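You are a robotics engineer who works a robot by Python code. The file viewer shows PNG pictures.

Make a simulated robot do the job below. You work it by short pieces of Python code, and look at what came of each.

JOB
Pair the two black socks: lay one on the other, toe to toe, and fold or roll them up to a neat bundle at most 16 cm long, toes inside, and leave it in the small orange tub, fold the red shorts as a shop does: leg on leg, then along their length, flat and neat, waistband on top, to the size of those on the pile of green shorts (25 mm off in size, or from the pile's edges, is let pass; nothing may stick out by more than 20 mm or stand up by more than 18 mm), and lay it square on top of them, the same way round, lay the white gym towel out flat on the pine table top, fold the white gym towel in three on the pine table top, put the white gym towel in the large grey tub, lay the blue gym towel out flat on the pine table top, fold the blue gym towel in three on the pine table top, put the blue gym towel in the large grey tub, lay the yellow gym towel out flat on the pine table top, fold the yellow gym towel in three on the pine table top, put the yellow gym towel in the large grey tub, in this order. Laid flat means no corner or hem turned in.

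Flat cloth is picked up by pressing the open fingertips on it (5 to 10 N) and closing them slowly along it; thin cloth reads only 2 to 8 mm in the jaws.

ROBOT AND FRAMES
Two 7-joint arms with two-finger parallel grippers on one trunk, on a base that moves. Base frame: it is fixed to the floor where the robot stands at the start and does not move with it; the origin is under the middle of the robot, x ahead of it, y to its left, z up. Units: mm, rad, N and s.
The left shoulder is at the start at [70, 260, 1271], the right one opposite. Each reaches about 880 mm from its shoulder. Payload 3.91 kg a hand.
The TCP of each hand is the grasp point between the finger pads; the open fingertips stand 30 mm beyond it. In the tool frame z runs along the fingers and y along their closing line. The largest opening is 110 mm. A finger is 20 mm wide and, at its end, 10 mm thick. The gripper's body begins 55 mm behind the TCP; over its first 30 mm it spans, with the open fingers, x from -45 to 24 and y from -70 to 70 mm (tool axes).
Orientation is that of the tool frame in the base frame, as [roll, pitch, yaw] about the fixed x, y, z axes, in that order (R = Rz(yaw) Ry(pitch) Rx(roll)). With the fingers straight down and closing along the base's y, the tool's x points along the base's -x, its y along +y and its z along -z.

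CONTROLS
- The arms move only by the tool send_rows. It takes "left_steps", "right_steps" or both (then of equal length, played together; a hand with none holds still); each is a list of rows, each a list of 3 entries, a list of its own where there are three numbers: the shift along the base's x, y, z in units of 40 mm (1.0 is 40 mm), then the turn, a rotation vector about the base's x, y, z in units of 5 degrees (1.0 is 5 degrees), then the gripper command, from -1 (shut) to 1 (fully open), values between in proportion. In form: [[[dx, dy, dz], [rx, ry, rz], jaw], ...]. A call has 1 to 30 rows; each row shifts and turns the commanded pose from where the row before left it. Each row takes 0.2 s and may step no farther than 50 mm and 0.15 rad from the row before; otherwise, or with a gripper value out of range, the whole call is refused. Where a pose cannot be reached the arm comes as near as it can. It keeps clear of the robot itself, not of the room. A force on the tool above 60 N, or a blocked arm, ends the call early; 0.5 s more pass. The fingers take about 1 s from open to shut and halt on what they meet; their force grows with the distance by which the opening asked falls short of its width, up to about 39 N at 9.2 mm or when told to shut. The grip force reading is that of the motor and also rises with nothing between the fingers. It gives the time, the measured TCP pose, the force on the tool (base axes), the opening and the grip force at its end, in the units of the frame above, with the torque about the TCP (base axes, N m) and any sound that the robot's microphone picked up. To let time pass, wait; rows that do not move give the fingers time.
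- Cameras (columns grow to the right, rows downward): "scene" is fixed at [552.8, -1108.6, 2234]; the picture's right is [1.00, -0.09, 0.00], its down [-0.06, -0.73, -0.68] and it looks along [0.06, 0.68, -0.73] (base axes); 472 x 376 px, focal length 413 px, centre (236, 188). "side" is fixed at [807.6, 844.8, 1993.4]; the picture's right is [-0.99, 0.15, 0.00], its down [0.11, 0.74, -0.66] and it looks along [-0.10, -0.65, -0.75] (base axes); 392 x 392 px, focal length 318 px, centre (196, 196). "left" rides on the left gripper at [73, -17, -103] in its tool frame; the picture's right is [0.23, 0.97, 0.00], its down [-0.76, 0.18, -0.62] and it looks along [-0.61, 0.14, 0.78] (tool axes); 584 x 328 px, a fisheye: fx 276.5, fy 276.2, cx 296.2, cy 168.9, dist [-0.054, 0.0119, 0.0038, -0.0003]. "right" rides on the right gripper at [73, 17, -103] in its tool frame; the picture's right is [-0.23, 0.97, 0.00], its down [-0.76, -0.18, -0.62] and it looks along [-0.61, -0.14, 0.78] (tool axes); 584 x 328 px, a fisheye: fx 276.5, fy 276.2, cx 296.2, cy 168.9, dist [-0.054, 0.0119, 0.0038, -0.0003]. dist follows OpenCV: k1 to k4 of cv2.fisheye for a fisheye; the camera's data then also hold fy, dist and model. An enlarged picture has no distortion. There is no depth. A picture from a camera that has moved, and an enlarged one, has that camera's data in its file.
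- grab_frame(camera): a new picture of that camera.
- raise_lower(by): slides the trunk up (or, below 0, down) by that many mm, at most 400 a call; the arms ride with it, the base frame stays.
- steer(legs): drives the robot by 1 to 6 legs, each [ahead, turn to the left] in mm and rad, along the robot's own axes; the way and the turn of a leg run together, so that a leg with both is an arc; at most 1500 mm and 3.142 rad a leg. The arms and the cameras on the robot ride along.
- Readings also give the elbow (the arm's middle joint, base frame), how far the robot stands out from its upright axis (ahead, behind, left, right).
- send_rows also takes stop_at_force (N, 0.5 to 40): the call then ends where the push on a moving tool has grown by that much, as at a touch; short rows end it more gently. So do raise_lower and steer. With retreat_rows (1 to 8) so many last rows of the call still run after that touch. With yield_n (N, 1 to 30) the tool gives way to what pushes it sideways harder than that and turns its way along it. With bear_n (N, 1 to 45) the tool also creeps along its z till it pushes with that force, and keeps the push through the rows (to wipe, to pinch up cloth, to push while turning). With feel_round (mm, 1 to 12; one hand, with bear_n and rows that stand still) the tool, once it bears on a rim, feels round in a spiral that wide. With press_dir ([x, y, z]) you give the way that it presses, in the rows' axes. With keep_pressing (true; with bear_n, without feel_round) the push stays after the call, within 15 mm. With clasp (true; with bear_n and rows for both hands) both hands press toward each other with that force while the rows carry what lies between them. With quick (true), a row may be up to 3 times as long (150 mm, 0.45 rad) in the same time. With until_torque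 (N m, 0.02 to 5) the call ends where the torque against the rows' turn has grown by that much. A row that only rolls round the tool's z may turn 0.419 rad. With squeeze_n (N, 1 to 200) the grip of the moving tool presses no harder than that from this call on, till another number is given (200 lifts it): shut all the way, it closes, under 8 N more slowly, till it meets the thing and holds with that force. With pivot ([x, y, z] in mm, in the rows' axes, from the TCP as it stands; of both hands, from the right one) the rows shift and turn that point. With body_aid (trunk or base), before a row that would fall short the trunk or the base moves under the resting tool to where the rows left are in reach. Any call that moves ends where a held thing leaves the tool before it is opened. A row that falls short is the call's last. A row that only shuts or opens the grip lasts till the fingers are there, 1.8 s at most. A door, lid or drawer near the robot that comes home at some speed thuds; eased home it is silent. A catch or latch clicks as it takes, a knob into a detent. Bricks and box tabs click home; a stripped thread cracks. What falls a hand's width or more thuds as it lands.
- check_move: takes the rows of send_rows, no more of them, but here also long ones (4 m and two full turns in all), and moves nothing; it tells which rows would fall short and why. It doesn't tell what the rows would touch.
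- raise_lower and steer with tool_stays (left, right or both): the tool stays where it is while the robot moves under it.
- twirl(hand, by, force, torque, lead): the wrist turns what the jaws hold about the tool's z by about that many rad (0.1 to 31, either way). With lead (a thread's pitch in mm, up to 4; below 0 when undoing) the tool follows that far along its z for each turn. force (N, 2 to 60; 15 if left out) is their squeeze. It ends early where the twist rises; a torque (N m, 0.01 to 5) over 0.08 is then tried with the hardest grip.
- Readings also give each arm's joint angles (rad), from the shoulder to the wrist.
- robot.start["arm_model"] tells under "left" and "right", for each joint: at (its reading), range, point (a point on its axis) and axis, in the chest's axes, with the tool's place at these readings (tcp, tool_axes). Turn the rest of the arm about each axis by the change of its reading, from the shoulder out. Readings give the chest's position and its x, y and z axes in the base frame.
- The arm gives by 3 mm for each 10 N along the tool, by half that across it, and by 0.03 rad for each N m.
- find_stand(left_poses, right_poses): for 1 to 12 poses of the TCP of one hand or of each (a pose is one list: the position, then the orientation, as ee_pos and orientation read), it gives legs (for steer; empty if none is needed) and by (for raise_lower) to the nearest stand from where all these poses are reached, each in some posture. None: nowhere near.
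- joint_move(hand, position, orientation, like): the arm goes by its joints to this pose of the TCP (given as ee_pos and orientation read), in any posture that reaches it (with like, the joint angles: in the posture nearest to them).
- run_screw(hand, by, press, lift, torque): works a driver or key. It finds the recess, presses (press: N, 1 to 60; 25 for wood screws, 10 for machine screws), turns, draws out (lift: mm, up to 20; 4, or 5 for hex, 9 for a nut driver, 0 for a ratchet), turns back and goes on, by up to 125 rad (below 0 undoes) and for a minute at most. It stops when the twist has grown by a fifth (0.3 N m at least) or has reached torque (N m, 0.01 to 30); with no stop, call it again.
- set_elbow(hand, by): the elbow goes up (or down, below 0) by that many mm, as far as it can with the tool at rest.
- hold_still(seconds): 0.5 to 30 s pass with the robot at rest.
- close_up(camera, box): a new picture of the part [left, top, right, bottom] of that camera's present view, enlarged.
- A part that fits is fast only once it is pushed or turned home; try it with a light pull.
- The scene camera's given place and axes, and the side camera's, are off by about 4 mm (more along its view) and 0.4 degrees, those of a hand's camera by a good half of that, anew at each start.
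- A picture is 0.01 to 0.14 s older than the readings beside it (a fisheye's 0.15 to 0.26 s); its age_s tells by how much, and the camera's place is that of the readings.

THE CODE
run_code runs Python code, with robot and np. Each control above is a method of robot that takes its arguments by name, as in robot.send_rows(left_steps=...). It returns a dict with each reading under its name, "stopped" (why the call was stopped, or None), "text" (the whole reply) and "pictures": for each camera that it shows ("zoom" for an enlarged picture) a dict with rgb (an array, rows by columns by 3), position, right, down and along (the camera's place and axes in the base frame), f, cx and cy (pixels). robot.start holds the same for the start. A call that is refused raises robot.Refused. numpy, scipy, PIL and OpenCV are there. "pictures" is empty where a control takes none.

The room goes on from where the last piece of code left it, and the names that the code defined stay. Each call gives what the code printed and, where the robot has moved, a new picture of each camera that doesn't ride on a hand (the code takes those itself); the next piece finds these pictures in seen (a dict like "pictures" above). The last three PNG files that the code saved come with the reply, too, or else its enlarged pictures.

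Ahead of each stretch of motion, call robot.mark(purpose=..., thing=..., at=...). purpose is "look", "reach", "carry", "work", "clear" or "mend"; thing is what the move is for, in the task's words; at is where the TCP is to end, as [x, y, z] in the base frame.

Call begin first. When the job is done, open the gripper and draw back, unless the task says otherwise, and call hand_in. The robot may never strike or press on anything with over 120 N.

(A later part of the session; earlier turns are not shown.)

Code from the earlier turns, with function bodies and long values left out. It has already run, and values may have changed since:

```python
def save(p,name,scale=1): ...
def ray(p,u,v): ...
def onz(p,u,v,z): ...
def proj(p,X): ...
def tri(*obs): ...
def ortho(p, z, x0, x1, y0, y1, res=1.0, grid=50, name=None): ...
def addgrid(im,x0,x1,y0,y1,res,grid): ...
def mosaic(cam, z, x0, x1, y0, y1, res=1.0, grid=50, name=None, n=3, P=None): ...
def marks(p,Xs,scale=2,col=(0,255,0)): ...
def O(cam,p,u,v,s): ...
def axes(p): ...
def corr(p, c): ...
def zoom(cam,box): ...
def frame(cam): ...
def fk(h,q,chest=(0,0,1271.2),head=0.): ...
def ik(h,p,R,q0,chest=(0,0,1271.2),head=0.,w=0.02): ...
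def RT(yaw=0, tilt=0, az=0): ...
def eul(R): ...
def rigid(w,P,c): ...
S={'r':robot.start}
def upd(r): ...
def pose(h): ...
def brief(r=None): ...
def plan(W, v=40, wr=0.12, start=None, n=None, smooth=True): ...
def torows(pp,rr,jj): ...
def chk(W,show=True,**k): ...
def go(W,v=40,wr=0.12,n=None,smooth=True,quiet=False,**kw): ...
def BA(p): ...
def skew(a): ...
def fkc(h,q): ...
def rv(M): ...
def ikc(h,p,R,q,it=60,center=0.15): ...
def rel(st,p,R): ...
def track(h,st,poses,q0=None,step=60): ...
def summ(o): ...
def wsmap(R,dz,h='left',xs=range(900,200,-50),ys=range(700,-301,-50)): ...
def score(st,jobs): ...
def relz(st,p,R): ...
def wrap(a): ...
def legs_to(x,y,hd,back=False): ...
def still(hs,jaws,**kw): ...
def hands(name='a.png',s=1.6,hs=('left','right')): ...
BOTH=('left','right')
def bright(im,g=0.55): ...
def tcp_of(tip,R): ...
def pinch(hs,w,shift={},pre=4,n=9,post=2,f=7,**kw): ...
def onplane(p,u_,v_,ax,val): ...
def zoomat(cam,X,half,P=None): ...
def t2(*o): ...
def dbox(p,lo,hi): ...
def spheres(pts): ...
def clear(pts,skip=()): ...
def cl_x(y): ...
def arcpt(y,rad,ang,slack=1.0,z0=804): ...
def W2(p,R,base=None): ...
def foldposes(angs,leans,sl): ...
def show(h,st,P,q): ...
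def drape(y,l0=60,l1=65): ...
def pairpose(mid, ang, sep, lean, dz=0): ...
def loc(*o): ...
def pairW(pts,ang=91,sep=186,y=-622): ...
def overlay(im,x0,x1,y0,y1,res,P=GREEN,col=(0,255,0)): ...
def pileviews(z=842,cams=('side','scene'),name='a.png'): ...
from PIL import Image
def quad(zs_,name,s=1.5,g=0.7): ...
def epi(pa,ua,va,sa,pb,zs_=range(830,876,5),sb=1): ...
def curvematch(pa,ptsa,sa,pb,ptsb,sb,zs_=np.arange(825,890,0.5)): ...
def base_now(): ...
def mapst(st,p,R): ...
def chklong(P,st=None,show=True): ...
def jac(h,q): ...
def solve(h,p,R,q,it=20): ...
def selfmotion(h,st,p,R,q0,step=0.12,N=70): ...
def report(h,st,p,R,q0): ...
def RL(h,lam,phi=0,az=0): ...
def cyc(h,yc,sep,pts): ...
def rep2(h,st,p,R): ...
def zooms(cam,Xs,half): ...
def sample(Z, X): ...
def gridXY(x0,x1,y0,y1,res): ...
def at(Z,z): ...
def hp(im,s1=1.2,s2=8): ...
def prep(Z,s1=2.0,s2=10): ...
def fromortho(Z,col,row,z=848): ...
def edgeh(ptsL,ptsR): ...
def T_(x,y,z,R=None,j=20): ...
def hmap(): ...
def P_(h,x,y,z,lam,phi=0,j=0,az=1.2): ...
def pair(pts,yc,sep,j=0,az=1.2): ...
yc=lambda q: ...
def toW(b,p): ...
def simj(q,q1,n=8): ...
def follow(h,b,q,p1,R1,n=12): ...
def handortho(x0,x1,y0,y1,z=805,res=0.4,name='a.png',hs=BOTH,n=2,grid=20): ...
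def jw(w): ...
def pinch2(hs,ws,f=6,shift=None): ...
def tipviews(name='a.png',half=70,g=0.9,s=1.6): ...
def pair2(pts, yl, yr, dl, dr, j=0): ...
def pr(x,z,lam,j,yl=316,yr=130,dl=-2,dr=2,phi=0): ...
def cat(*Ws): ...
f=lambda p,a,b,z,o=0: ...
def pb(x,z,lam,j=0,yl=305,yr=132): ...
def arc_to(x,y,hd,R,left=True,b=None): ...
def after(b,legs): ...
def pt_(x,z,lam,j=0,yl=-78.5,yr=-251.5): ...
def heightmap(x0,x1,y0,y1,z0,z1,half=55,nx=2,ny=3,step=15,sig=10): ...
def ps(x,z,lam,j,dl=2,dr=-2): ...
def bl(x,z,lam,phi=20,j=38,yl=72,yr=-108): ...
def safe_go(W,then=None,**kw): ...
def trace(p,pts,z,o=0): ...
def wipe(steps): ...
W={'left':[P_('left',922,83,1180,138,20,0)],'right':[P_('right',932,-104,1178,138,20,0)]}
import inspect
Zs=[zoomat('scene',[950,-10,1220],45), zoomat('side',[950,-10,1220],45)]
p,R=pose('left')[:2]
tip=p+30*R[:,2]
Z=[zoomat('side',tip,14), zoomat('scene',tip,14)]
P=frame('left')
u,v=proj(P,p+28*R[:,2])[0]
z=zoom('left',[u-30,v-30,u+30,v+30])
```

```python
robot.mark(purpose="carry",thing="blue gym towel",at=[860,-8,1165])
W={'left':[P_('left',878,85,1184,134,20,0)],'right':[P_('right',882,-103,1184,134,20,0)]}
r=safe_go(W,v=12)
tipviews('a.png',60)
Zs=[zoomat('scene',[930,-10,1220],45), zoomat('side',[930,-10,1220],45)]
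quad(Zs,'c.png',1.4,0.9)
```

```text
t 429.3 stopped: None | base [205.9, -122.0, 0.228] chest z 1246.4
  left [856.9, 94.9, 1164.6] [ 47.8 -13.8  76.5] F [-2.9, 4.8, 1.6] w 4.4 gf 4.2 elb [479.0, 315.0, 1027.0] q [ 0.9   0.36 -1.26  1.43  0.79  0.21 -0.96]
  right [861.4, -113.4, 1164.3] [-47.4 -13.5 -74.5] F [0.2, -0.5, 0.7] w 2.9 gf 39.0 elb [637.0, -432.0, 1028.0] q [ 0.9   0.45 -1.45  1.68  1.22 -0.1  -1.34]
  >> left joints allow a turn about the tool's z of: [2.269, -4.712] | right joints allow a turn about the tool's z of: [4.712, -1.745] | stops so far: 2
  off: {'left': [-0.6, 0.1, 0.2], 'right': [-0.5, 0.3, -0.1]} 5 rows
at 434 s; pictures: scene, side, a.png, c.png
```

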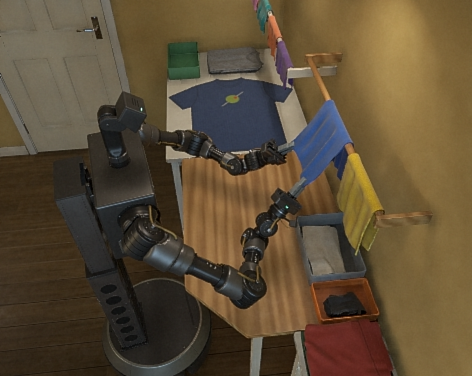

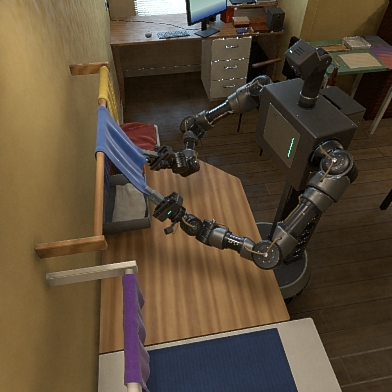

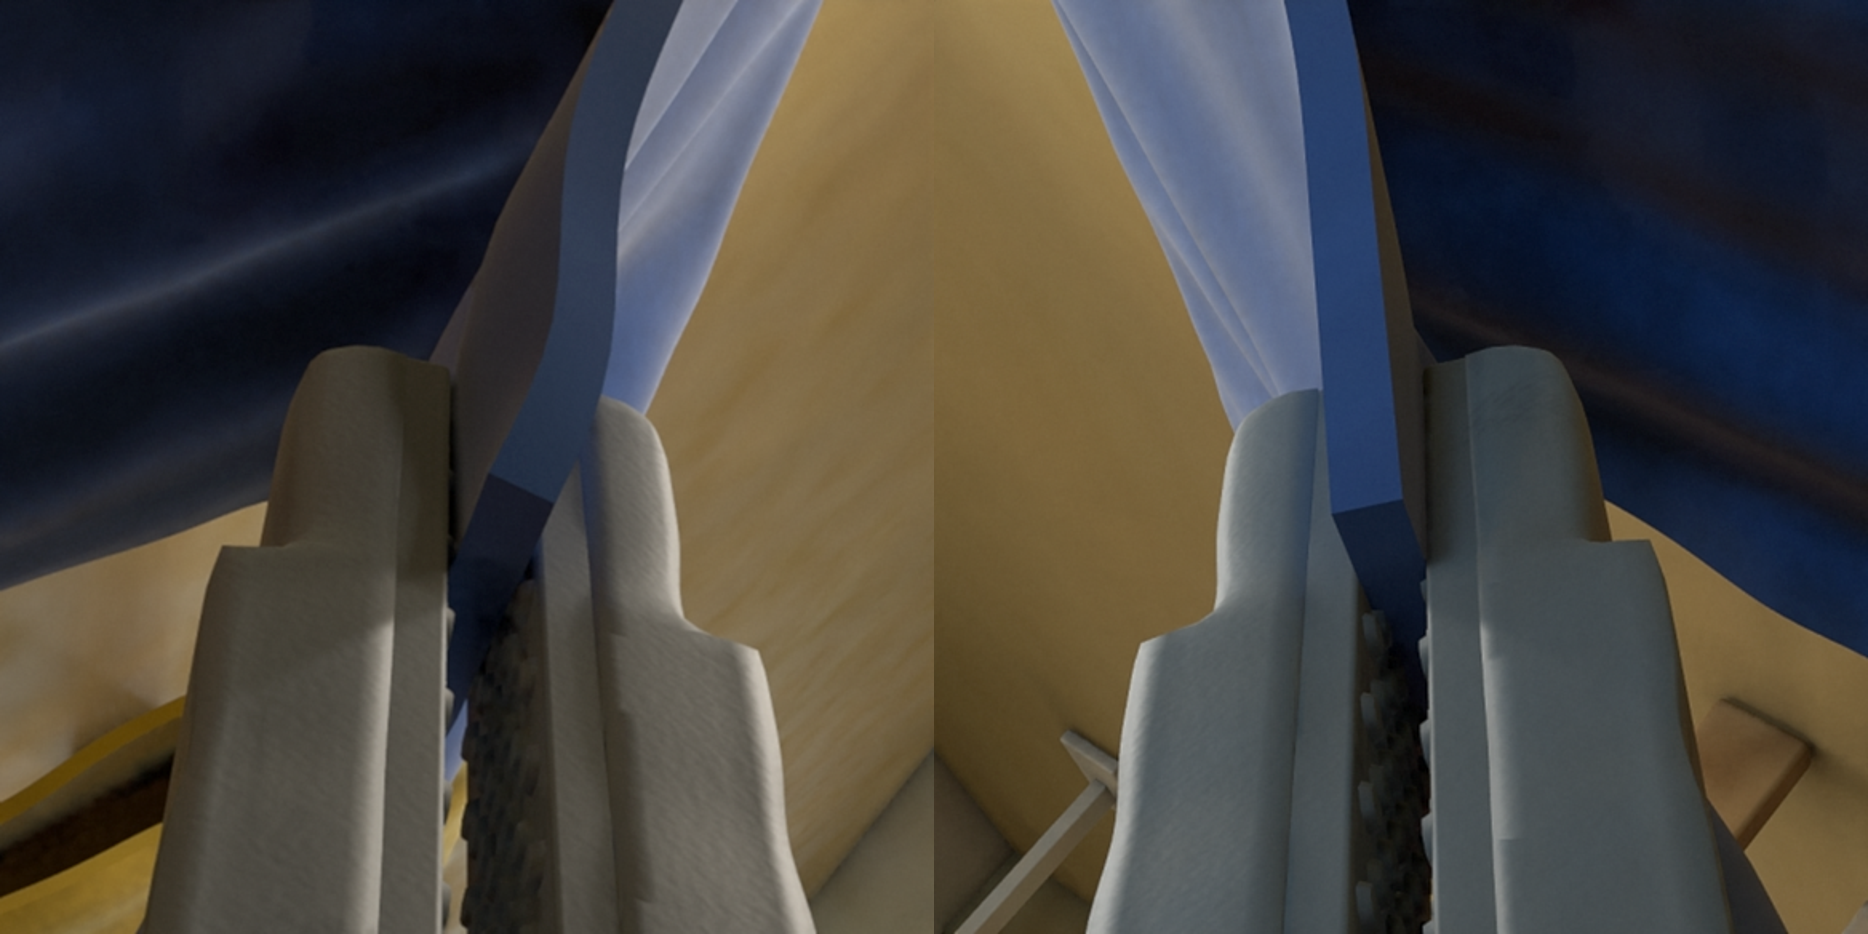

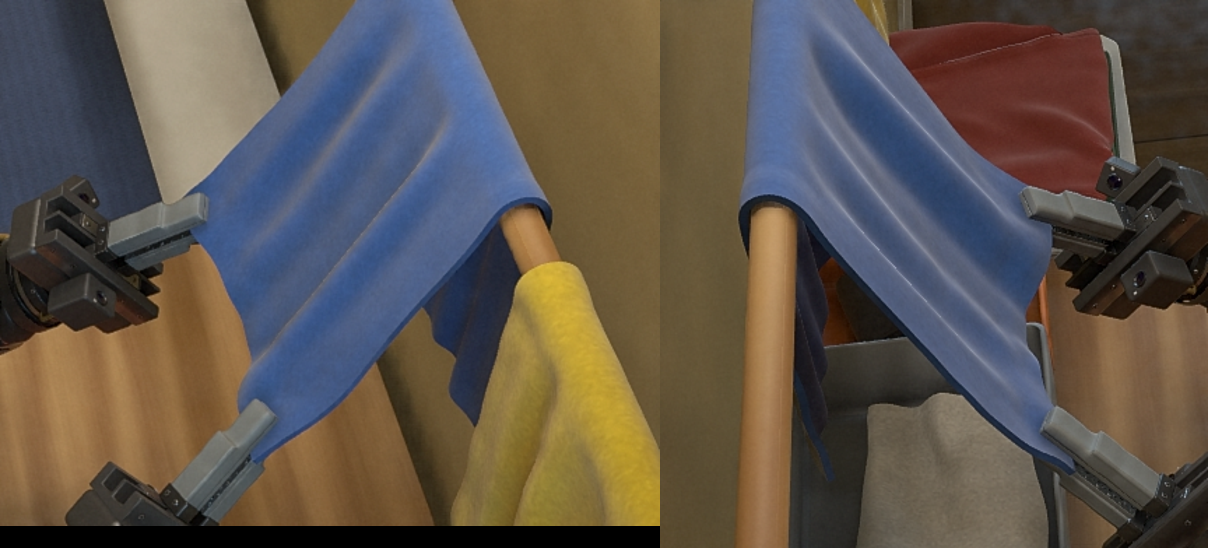

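```python
robot.mark(purpose="carry",thing="blue gym towel",at=[820,-8,1755])
W=pair([(868,1300,128,20),(852,1480,120,20),(846,1640,116,20),(845,1765,114,20)],-8,188,0)
r=safe_go(W,v=[22,32,30,24],squeeze_n=38)
tipviews('a.png',60)
Zs=[zoomat('scene',[900,-10,1560],75), zoomat('side',[900,-10,1560],100)]
quad(Zs,'c.png',1.2,0.9)
```

```text
t 440.4 stopped: None | base [205.9, -122.0, 0.228] chest z 1246.8
  left [817.4, 95.2, 1753.7] [67.4 -8.  72.5] F [-2.6, 4.8, 1.0] w 2.6 gf 38.9 elb [499.0, 290.0, 1460.0] q [ 2.13  0.26 -0.87  1.07 -0.6  -0.38 -0.16]
  right [821.8, -112.9, 1753.6] [-67.3  -8.2 -70.1] F [-0.2, -0.4, 0.2] w 2.9 gf 38.9 elb [676.0, -296.0, 1401.0] q [ 1.91  0.06 -0.29  1.35 -0.54 -1.18 -0.85]
  >> left joints allow a turn about the tool's z of: [4.014, -3.84] | right joints allow a turn about the tool's z of: [5.411, -4.014] | stops so far: 2
  off: {'left': [0.3, -0.5, 0.2], 'right': [0.4, -0.1, 0.1]} 24 rows
at 445 s; pictures: scene, side, a.png, c.png
```

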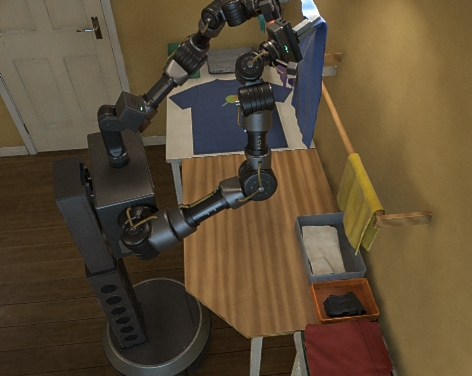

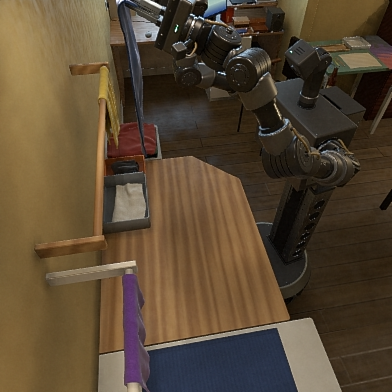

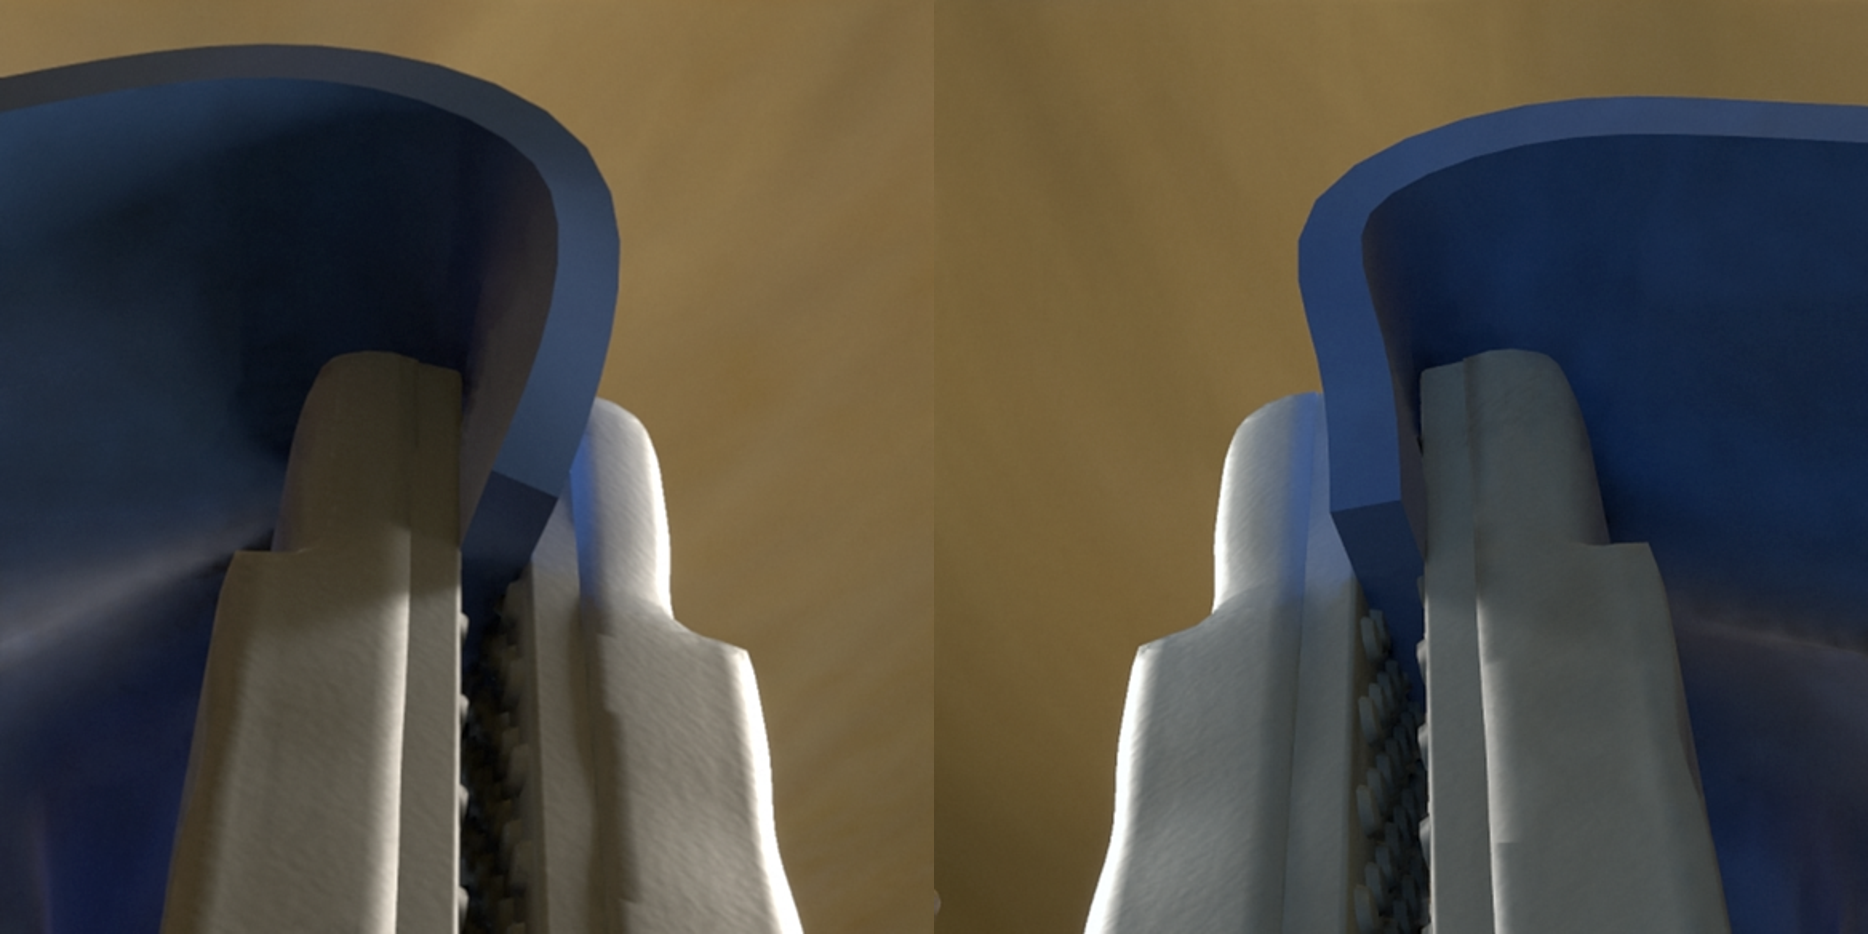

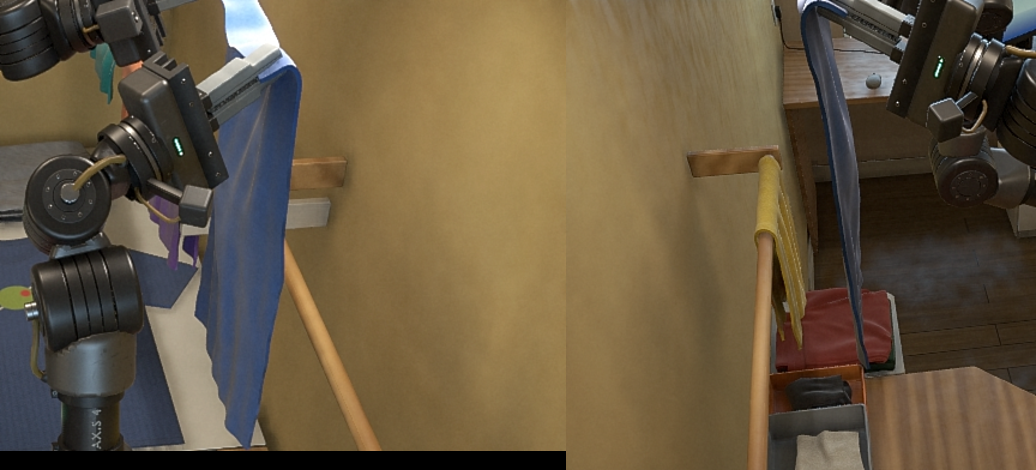

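```python
print(Zs[0]['rgb'].shape,Zs[1]['rgb'].shape)
print(t2((Zs[0],250,449,1.2),(Zs[1],868-566,370,1.2)))
WF=dict(o=np.array([205.9,-122.0]),hd=22.0)
def w2(a,l): 
    c,s=np.cos(np.radians(WF['hd'])),np.sin(np.radians(WF['hd'])); return WF['o']+[a*c-l*s,a*s+l*c]
def tow(X):
    c,s=np.cos(np.radians(WF['hd'])),np.sin(np.radians(WF['hd'])); d=np.array(X,float)[...,:2]-WF['o']; return np.stack([d[...,0]*c+d[...,1]*s,-d[...,0]*s+d[...,1]*c],-1)
def pw(pts,lc,sep,j=0,da=0.0):
    # pts: (ahead,z,lam[,phi[,jaw]]) in the work frame; da: the left hand is this much farther ahead than the right
    W={h:[] for h in BOTH}
    for q in pts:
        a,z,lam=q[:3]; phi=q[3] if len(q)>3 else 0; jj=q[4] if len(q)>4 else j
        for h,s in (('left',1),('right',-1)):
            x,y=w2(a+s*da/2,lc+s*sep/2); W[h].append(P_(h,x,y,z,lam,phi,jj,WF['hd']+np.degrees(np.arctan2(-da,sep))))
    return W
st=[205.9,-122,np.radians(22),1246.8]
Wd=pw([(665,1520,102,20),(720,1310,93,20),(831,1243,90,20),(788,1207,82,20),(633,1040,45,20),(473,878,36,20),(405,820,36,20)],15,188)
chklong(Wd,st)
print(tow([[891,-22],[845,86],[845,-102]]))
```

```text
(376, 472, 3) (392, 392, 3)
(array([ 882.,  -15., 1245.]), array([22.5, 22.5]))
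every row is in reach
[[ 672.67431811 -163.92459169]
 [ 670.48137288  -46.5568321 ]
 [ 600.05533332 -220.86739676]]
at 445 s; pictures: scene, side
```

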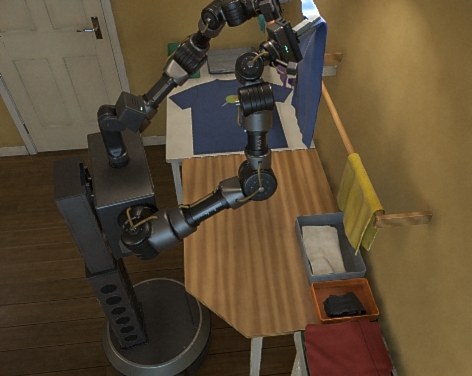

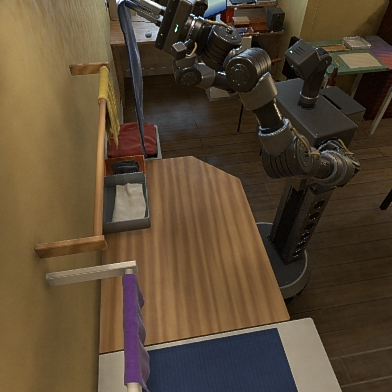

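```python
Z=[zoomat('scene',[855,-10,1360],32), zoomat('side',[855,-10,1360],40)]
offs=quad(Z,'a.png',2.0,0.7); print(offs)
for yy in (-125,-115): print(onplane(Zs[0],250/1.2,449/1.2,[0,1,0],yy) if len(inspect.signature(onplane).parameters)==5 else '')
```

```text
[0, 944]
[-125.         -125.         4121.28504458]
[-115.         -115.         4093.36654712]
at 445 s; pictures: a.png
```

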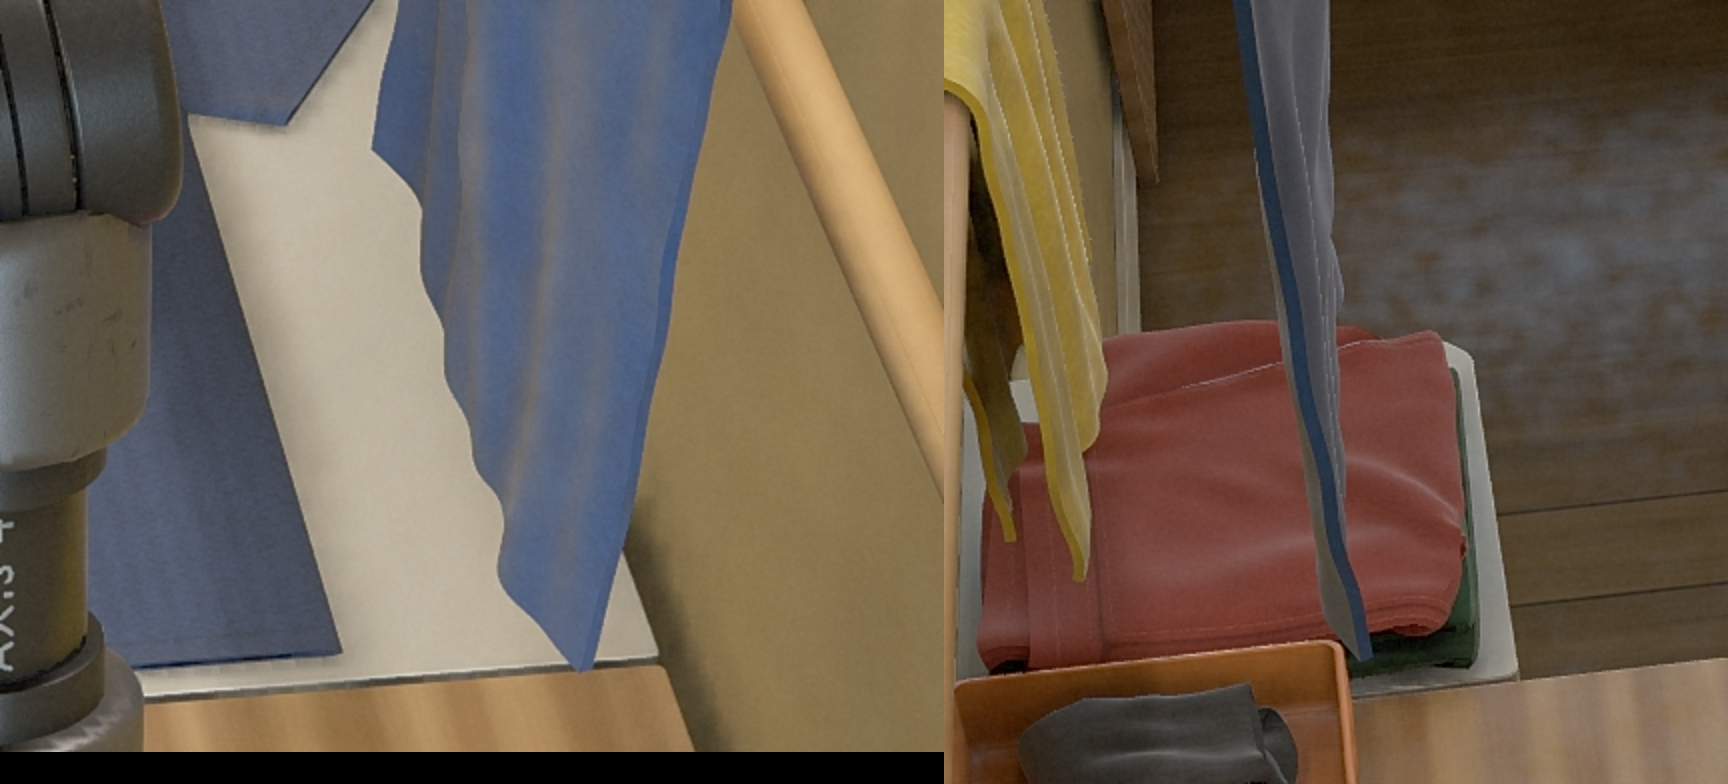

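```python
X=t2((Z[0],372,149,2.0),(Z[1],1366-944,659,2.0)); print(X)
print(onplane(Z[0],583/2,670/2,2,X[0][2]))
```

```text
(array([ 850.,  114., 1352.]), array([1.5, 1.5]))
[ 863.57320557 -129.81169683 1352.        ]
at 445 s; pictures: none, as the robot has not moved
```

```python
x,y=w2(805,15)
robot.mark(purpose="carry",thing="blue gym towel",at=[float(x),float(y),1243])
r=upd(robot.steer(legs=[[0,0.156]])); brief(r)
b=base_now(); WF['o']=b[:2].copy(); WF['hd']=float(np.degrees(b[2])); print(WF, tow([[891,-22]]))
W=pw([(668,1540,102,20),(735,1310,93,20),(831,1243,90,20)],15,190)
r=safe_go(W,v=[34,32,22],squeeze_n=200)
```

```text
t 447.0 stopped: None | base [207.1, -116.5, 0.38] chest z 1246.8
  left [777.3, 183.8, 1753.3] [67.5 -7.8 81.5] F [-3.2, 4.6, 1.3] w 2.6 gf 39.0 elb [432.0, 329.0, 1460.0] q [ 2.13  0.26 -0.87  1.08 -0.61 -0.39 -0.15]
  right [813.7, -20.9, 1753.6] [-67.4  -7.9 -61.4] F [-0.1, -0.2, 0.3] w 2.9 gf 39.0 elb [697.0, -222.0, 1402.0] q [ 1.91  0.06 -0.29  1.35 -0.54 -1.18 -0.84]
  >> stops so far: 2
{'o': array([ 207.1, -116.5]), 'hd': 21.772396214971284} [[ 670.16572863 -165.91370097]]
t 453.2 stopped: None | base [207.1, -116.5, 0.38] chest z 1246.7
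  left [908.6, 295.4, 1242.3] [89.8  0.2 91.7] F [-2.5, 3.7, 0.8] w 2.6 gf 39.2 elb [440.0, 411.0, 1177.0] q [ 1.33  0.48 -1.16  1.44 -0.1  -0.58 -0.3 ]
  right [987.0, 99.8, 1242.0] [-90.2  -0.2 -48.1] F [-0.5, -0.6, 0.2] w 2.9 gf 39.4 elb [692.0, -237.0, 1073.0] q [ 1.02  0.1  -0.46  1.4  -0.22 -0.7  -0.99]
  >> left joints allow a turn about the tool's z of: [3.665, -3.84] | right joints allow a turn about the tool's z of: [1.571, -3.84] | stops so far: 2
  off: {'left': [0.6, 2.4, -0.7], 'right': [0.9, 2.3, -1.0]} 21 rows
at 454 s; pictures: scene, side
```

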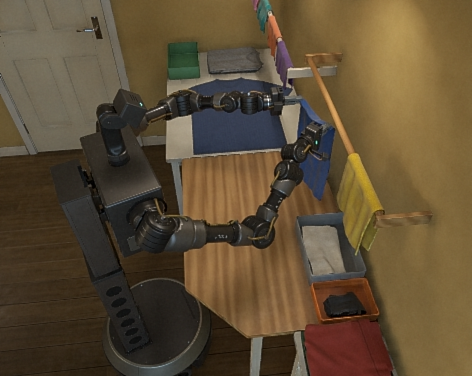

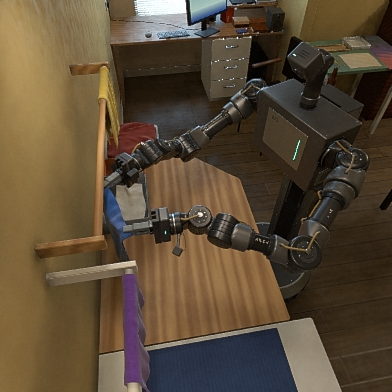

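```python
x,y=w2(845,15)
Z=[zoomat('scene',[x,y,880],32), zoomat('side',[x,y,880],36)]
offs=quad(Z,'a.png',2.0,0.7); print(offs)
```

```text
[0, 944]
at 457 s; pictures: a.png
```

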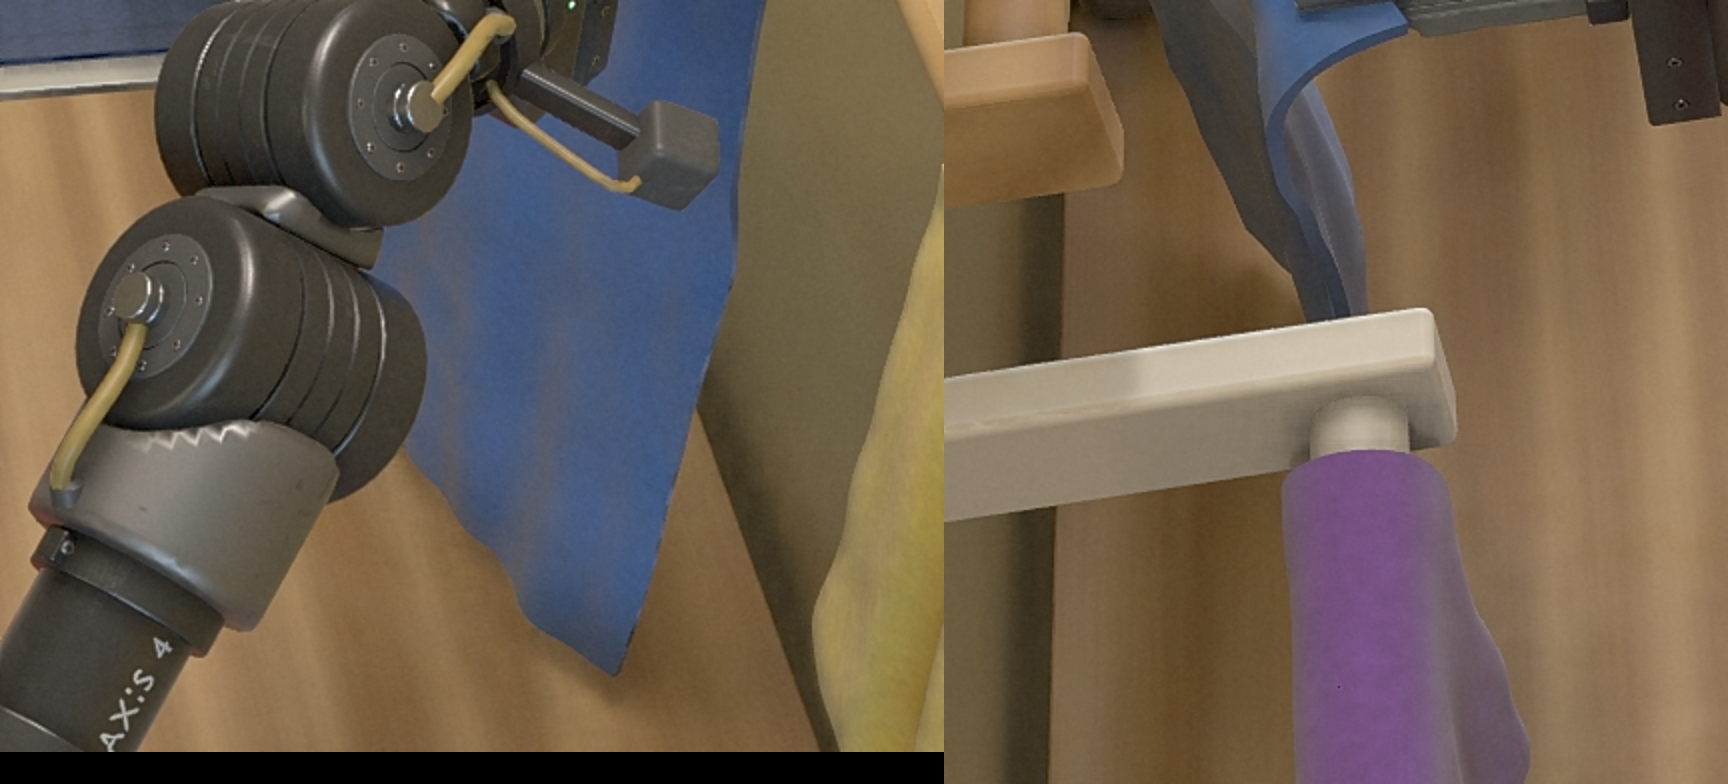

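```python
for zz in (810,820,830): 
    X=onplane(Z[0],614/2,677/2,2,zz); print(zz,X.round(0),tow(X).round(0))
st=base_now()
Wd=pw([(831,1243,90,20),(788,1207,82,20),(633,1040,45,20),(473,878,36,20),(405,820,36,20),(395,806,0,0),(640,806,0,0)],15,190)
for h in BOTH:
    q0=S['r'][h+'_joint angles']
    for w in Wd[h]:
        print(h,w[0].round(0),report(h,st,w[0],w[1],q0))
```

```text
810 [1030.  111.  810.] [849. -95.]
820 [1027.  102.  820.] [ 842. -101.]
830 [1024.   93.  830.] [ 836. -108.]
left [ 908.  293. 1243.] q3 -2.53..0.36 elbz -199..147 best m 0.91 q [ 1.58  0.51 -1.6   1.44  0.02 -0.59  0.01] wr_y 190..247
left [ 868.  277. 1211.] q3 -2.49..0.29 elbz -226..159 best m 0.89 q [ 1.25  0.5  -1.03  1.62 -0.33 -0.75 -0.19] wr_y 192..253
left [ 732.  223. 1060.] q3 -2.48..-0.89 elbz -119..167 best m 0.54 q [ 1.63  0.6  -1.66  1.97 -0.9  -0.6   1.04] wr_y 218..236
left [586. 164. 901.] q3 -2.48..-1.01 elbz -229..24 best m 0.26 q [ 0.98  0.63 -1.34  2.25 -1.16 -1.    1.07] wr_y 223..230
left [523. 139. 843.] q3 -2.52..-0.34 elbz -362..-95 best m 0.22 q [ 0.15  0.44 -0.55  2.29 -1.19 -1.2   0.34] wr_y 255..259
left [533. 132. 836.] q3 -2.47..-1.75 elbz -107..39 best m 0.40 q [ 1.54  0.19 -2.12  1.99 -1.06 -0.25  1.74] wr_y 106..107
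left [761. 223. 836.] q3 -2.52..-0.01 elbz -255..-20 best m 0.36 q [ 1.46 -0.05 -2.12  0.74 -1.1   0.32  0.89] wr_y 45..186
right [ 986.   97. 1243.] q3 -2.50..0.26 elbz -197..147 best m 0.84 q [ 1.57  0.44 -1.59  1.42  0.01 -0.63  0.01] wr_y -219..-161
right [ 946.   82. 1211.] q3 -2.49..0.15 elbz -226..165 best m 0.91 q [ 1.58  0.5  -1.58  1.61 -0.18 -0.74  0.18] wr_y -224..-164
right [ 810.   27. 1060.] q3 -0.71..0.00 elbz -294..-255 best m 0.24 q [ 0.6  -0.14 -0.37  1.96  0.73 -1.77 -1.96] wr_y -147..-105
right [664. -31. 901.] q3 -1.01..-0.14 elbz -374..-345 best m 0.29 q [ 0.23  0.15 -0.82  2.22  1.14 -1.63 -1.92] wr_y -144..-126
right [601. -56. 843.] q3 -0.40..-0.36 elbz -353..-347 best m 0.07 q [-0.16 -0.34 -0.4   2.26  1.34 -1.4  -2.85] wr_y -91..-91
right [604. -44. 836.] none
right [831.  47. 836.] q3 -0.18..-1.09 elbz -247..-84 best m 0.26 q [ 0.99 -0.14 -0.16  0.55 -1.18 -1.51 -0.18] wr_y -156..-25
at 457 s; pictures: none, as the robot has not moved
```

```python
x,y=w2(395,15)
robot.mark(purpose="work",thing="blue gym towel",at=[float(x),float(y),843])
r=upd(robot.set_elbow(hand='right',by=200)); 
r=upd(robot.set_elbow(hand='left',by=100)); brief(r)
Wd=pw([(788,1200,82,20),(636,1036,45,20),(478,876,36,20),(410,820,36,20)],15,190)
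print(chk(Wd,show=False,v=26)['text'])
```

```text
t 460.6 stopped: None | base [207.1, -116.5, 0.38] chest z 1245.8
  left [908.3, 295.5, 1242.4] [90.   0.1 91.8] F [-2.5, 3.7, 1.2] w 2.6 gf 38.9 elb [438.0, 421.0, 1273.0] q [ 1.66  0.51 -1.75  1.44  0.06 -0.58  0.12]
  right [986.8, 99.6, 1242.5] [-90.2  -0.2 -48. ] F [-0.3, -0.7, 0.5] w 2.9 gf 38.6 elb [748.0, -322.0, 1269.9] q [ 1.65  0.42 -1.72  1.4   0.04 -0.63  0.12]
  >> stops so far: 2
every row is in reach
at 461 s; pictures: scene, side
```

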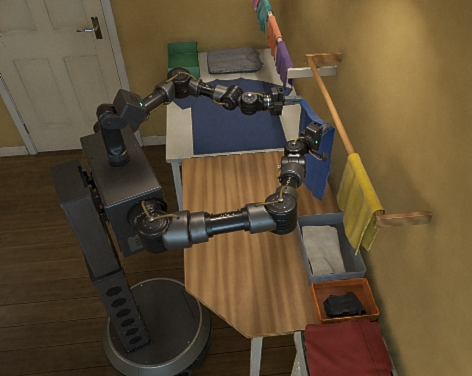

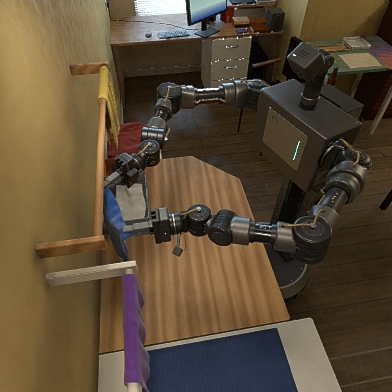

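```python
r=safe_go(Wd,v=26)
def wortho(cam,a0,a1,l0,l1,z=803,res=0.6,name='a.png',grid=50,P=None,g=0.8):
    # top view in the work frame: ahead upward, left to the left
    A=np.arange(a1,a0,-res); L=np.arange(l1,l0,-res); LL,AA=np.meshgrid(L,A)
    c,s=np.cos(np.radians(WF['hd'])),np.sin(np.radians(WF['hd']))
    X=np.stack([WF['o'][0]+AA*c-LL*s,WF['o'][1]+AA*s+LL*c,np.full(AA.shape,z,float)],-1)
    if P is None:
        F=frame(cam); uv=proj(F,X[::20,::20].reshape(-1,3)); u0,v0=uv.min(0)-2; u1,v1=uv.max(0)+2
        H,Wd_=F['rgb'].shape[:2]; P=zoom(cam,[max(u0,0),max(v0,0),min(u1,Wd_),min(v1,H)])
    uv=proj(P,X.reshape(-1,3)).reshape(AA.shape+(2,)).astype(np.float32)
    import cv2
    im=cv2.remap(bright(P['rgb'],g),uv[...,0]-0.5,uv[...,1]-0.5,cv2.INTER_CUBIC)
    im=np.ascontiguousarray(im)
    for a in range(int(np.ceil(a0/grid))*grid,int(a1),grid):
        v=int((a1-a)/res); ov=im.copy(); cv2.line(ov,(0,v),(im.shape[1],v),(255,255,0),1); im=cv2.addWeighted(ov,0.35,im,0.65,0); cv2.putText(im,str(a),(2,v-2),0,0.45,(255,255,0),1)
    for l in range(int(np.ceil(l0/grid))*grid,int(l1),grid):
        u=int((l1-l)/res); ov=im.copy(); cv2.line(ov,(u,0),(u,im.shape[0]),(255,255,0),1); im=cv2.addWeighted(ov,0.35,im,0.65,0); cv2.putText(im,str(l),(u+2,12),0,0.45,(255,255,0),1)
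    if name: Image.fromarray(im).save(name)
    return im
def wboth(a0,a1,l0,l1,z=803,res=0.6,name='a.png',grid=50):
    Image.fromarray(np.hstack([wortho(c,a0,a1,l0,l1,z,res,None,grid) for c in('scene','side')])).save(name)
wboth(330,900,-190,200)
tipviews('b.png',70,s=1.3)
```

```text
t 467.7 stopped: None | base [207.1, -116.5, 0.38] chest z 1247.1
  left [527.9, 141.7, 843.2] [142.2  16.1  99.8] F [-1.4, 2.0, 0.4] w 2.6 gf 39.1 elb [313.0, 449.0, 1063.0] q [ 0.93  0.74 -1.79  2.29 -0.23 -1.16  0.42]
  right [606.0, -53.9, 843.1] [-142.1   15.7  -56.3] F [-0.1, -0.2, 0.5] w 2.9 gf 38.7 elb [697.0, -394.0, 1063.0] q [ 1.02  0.55 -1.8   2.25 -0.56 -1.24  0.81]
  >> left joints allow a turn about the tool's z of: [3.316, -2.618] | right joints allow a turn about the tool's z of: [2.443, -4.189] | stops so far: 2
  off: {'left': [0.0, 0.6, 0.4], 'right': [0.1, 0.5, 0.3]} 24 rows
at 468 s; pictures: scene, side, a.png, b.png
```

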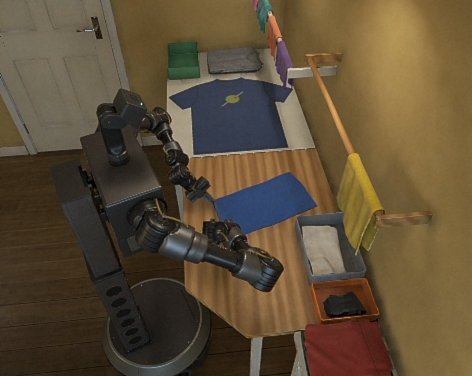

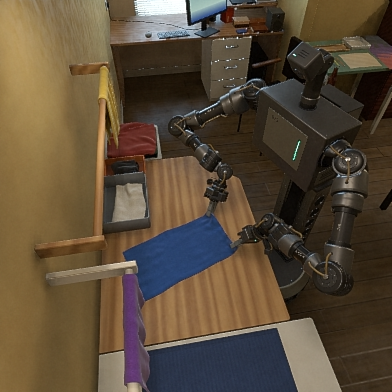

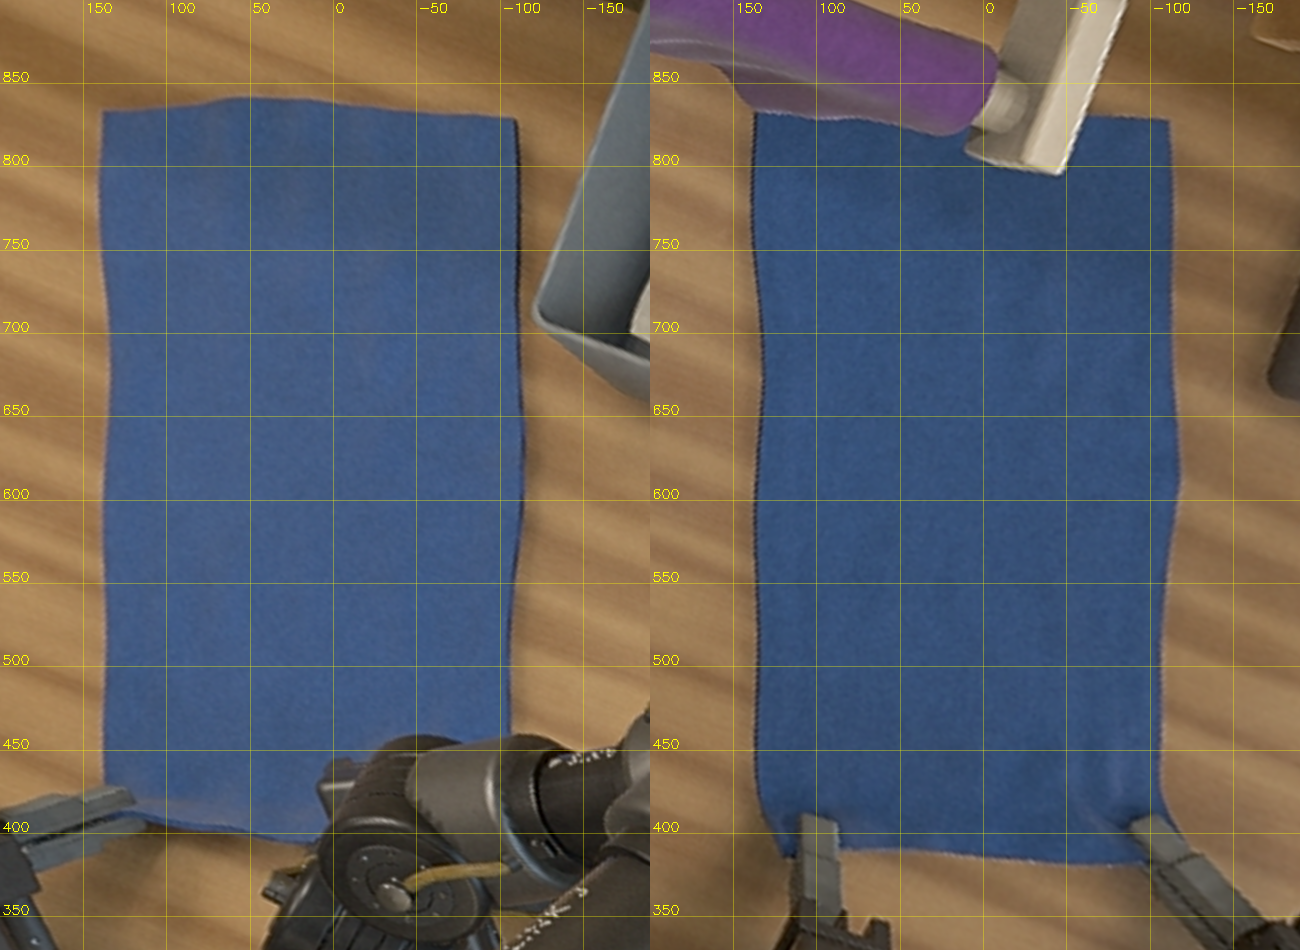

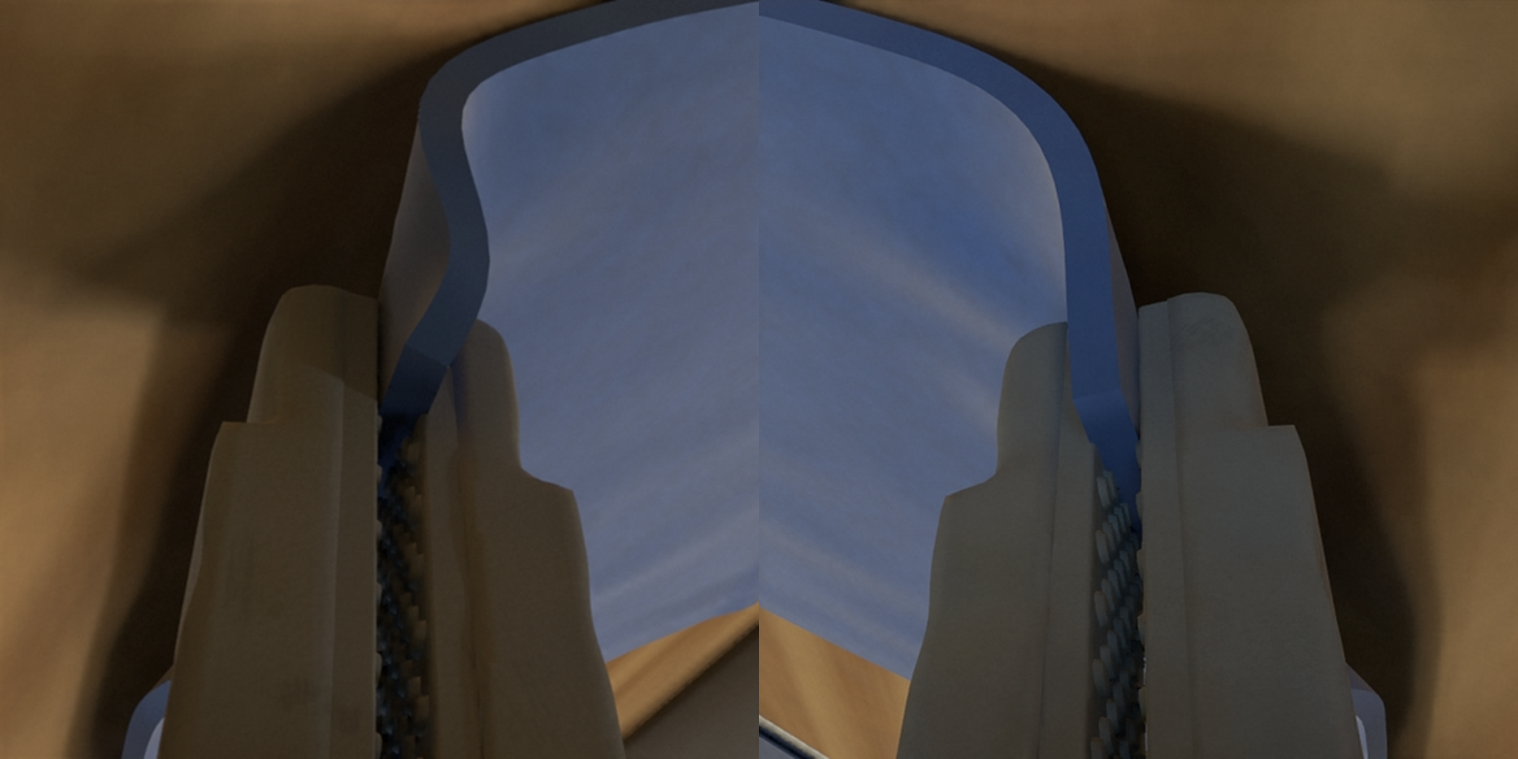

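```python
x,y=w2(400,15)
robot.mark(purpose="clear",thing="blue gym towel",at=[float(x),float(y),905])
W=cat(pw([(406,818,36,20,0)],15,194),)
still(BOTH,[16])
W=pw([(372,824,34,18,18),(368,850,22,10,26),(402,875,0,0,32)],15,192)
r=safe_go(W,v=[12,16,20],wr=0.11)
wboth(330,900,-190,200)
```

```text
t 468.5 stopped: None | base [207.1, -116.5, 0.38] chest z 1247.0
  left [527.8, 141.4, 842.7] [142.3  16.1  99.7] F [-1.2, 2.2, 0.5] w 15.6 gf 0.0 elb [312.0, 448.0, 1062.0] q [ 0.93  0.74 -1.79  2.29 -0.22 -1.16  0.41]
  right [606.0, -54.1, 842.4] [-142.1   15.8  -56.3] F [-0.3, -0.4, 0.5] w 15.9 gf 0.1 elb [696.0, -396.0, 1062.0] q [ 1.01  0.56 -1.81  2.25 -0.54 -1.24  0.79]
  >> left joints allow a turn about the tool's z of: [3.316, -2.618] | right joints allow a turn about the tool's z of: [2.443, -4.189] | stops so far: 2
NOT MOVED: right hand would fall short: row 2, 3 (row 2: the arm can't take that pose from this posture; short by 6.0 mm and 0.0 rad; another posture of the arm reaches the last pose; with body_aid the robot looks for a place from which the rows are in reach)
at 469 s; pictures: scene, side, a.png
```

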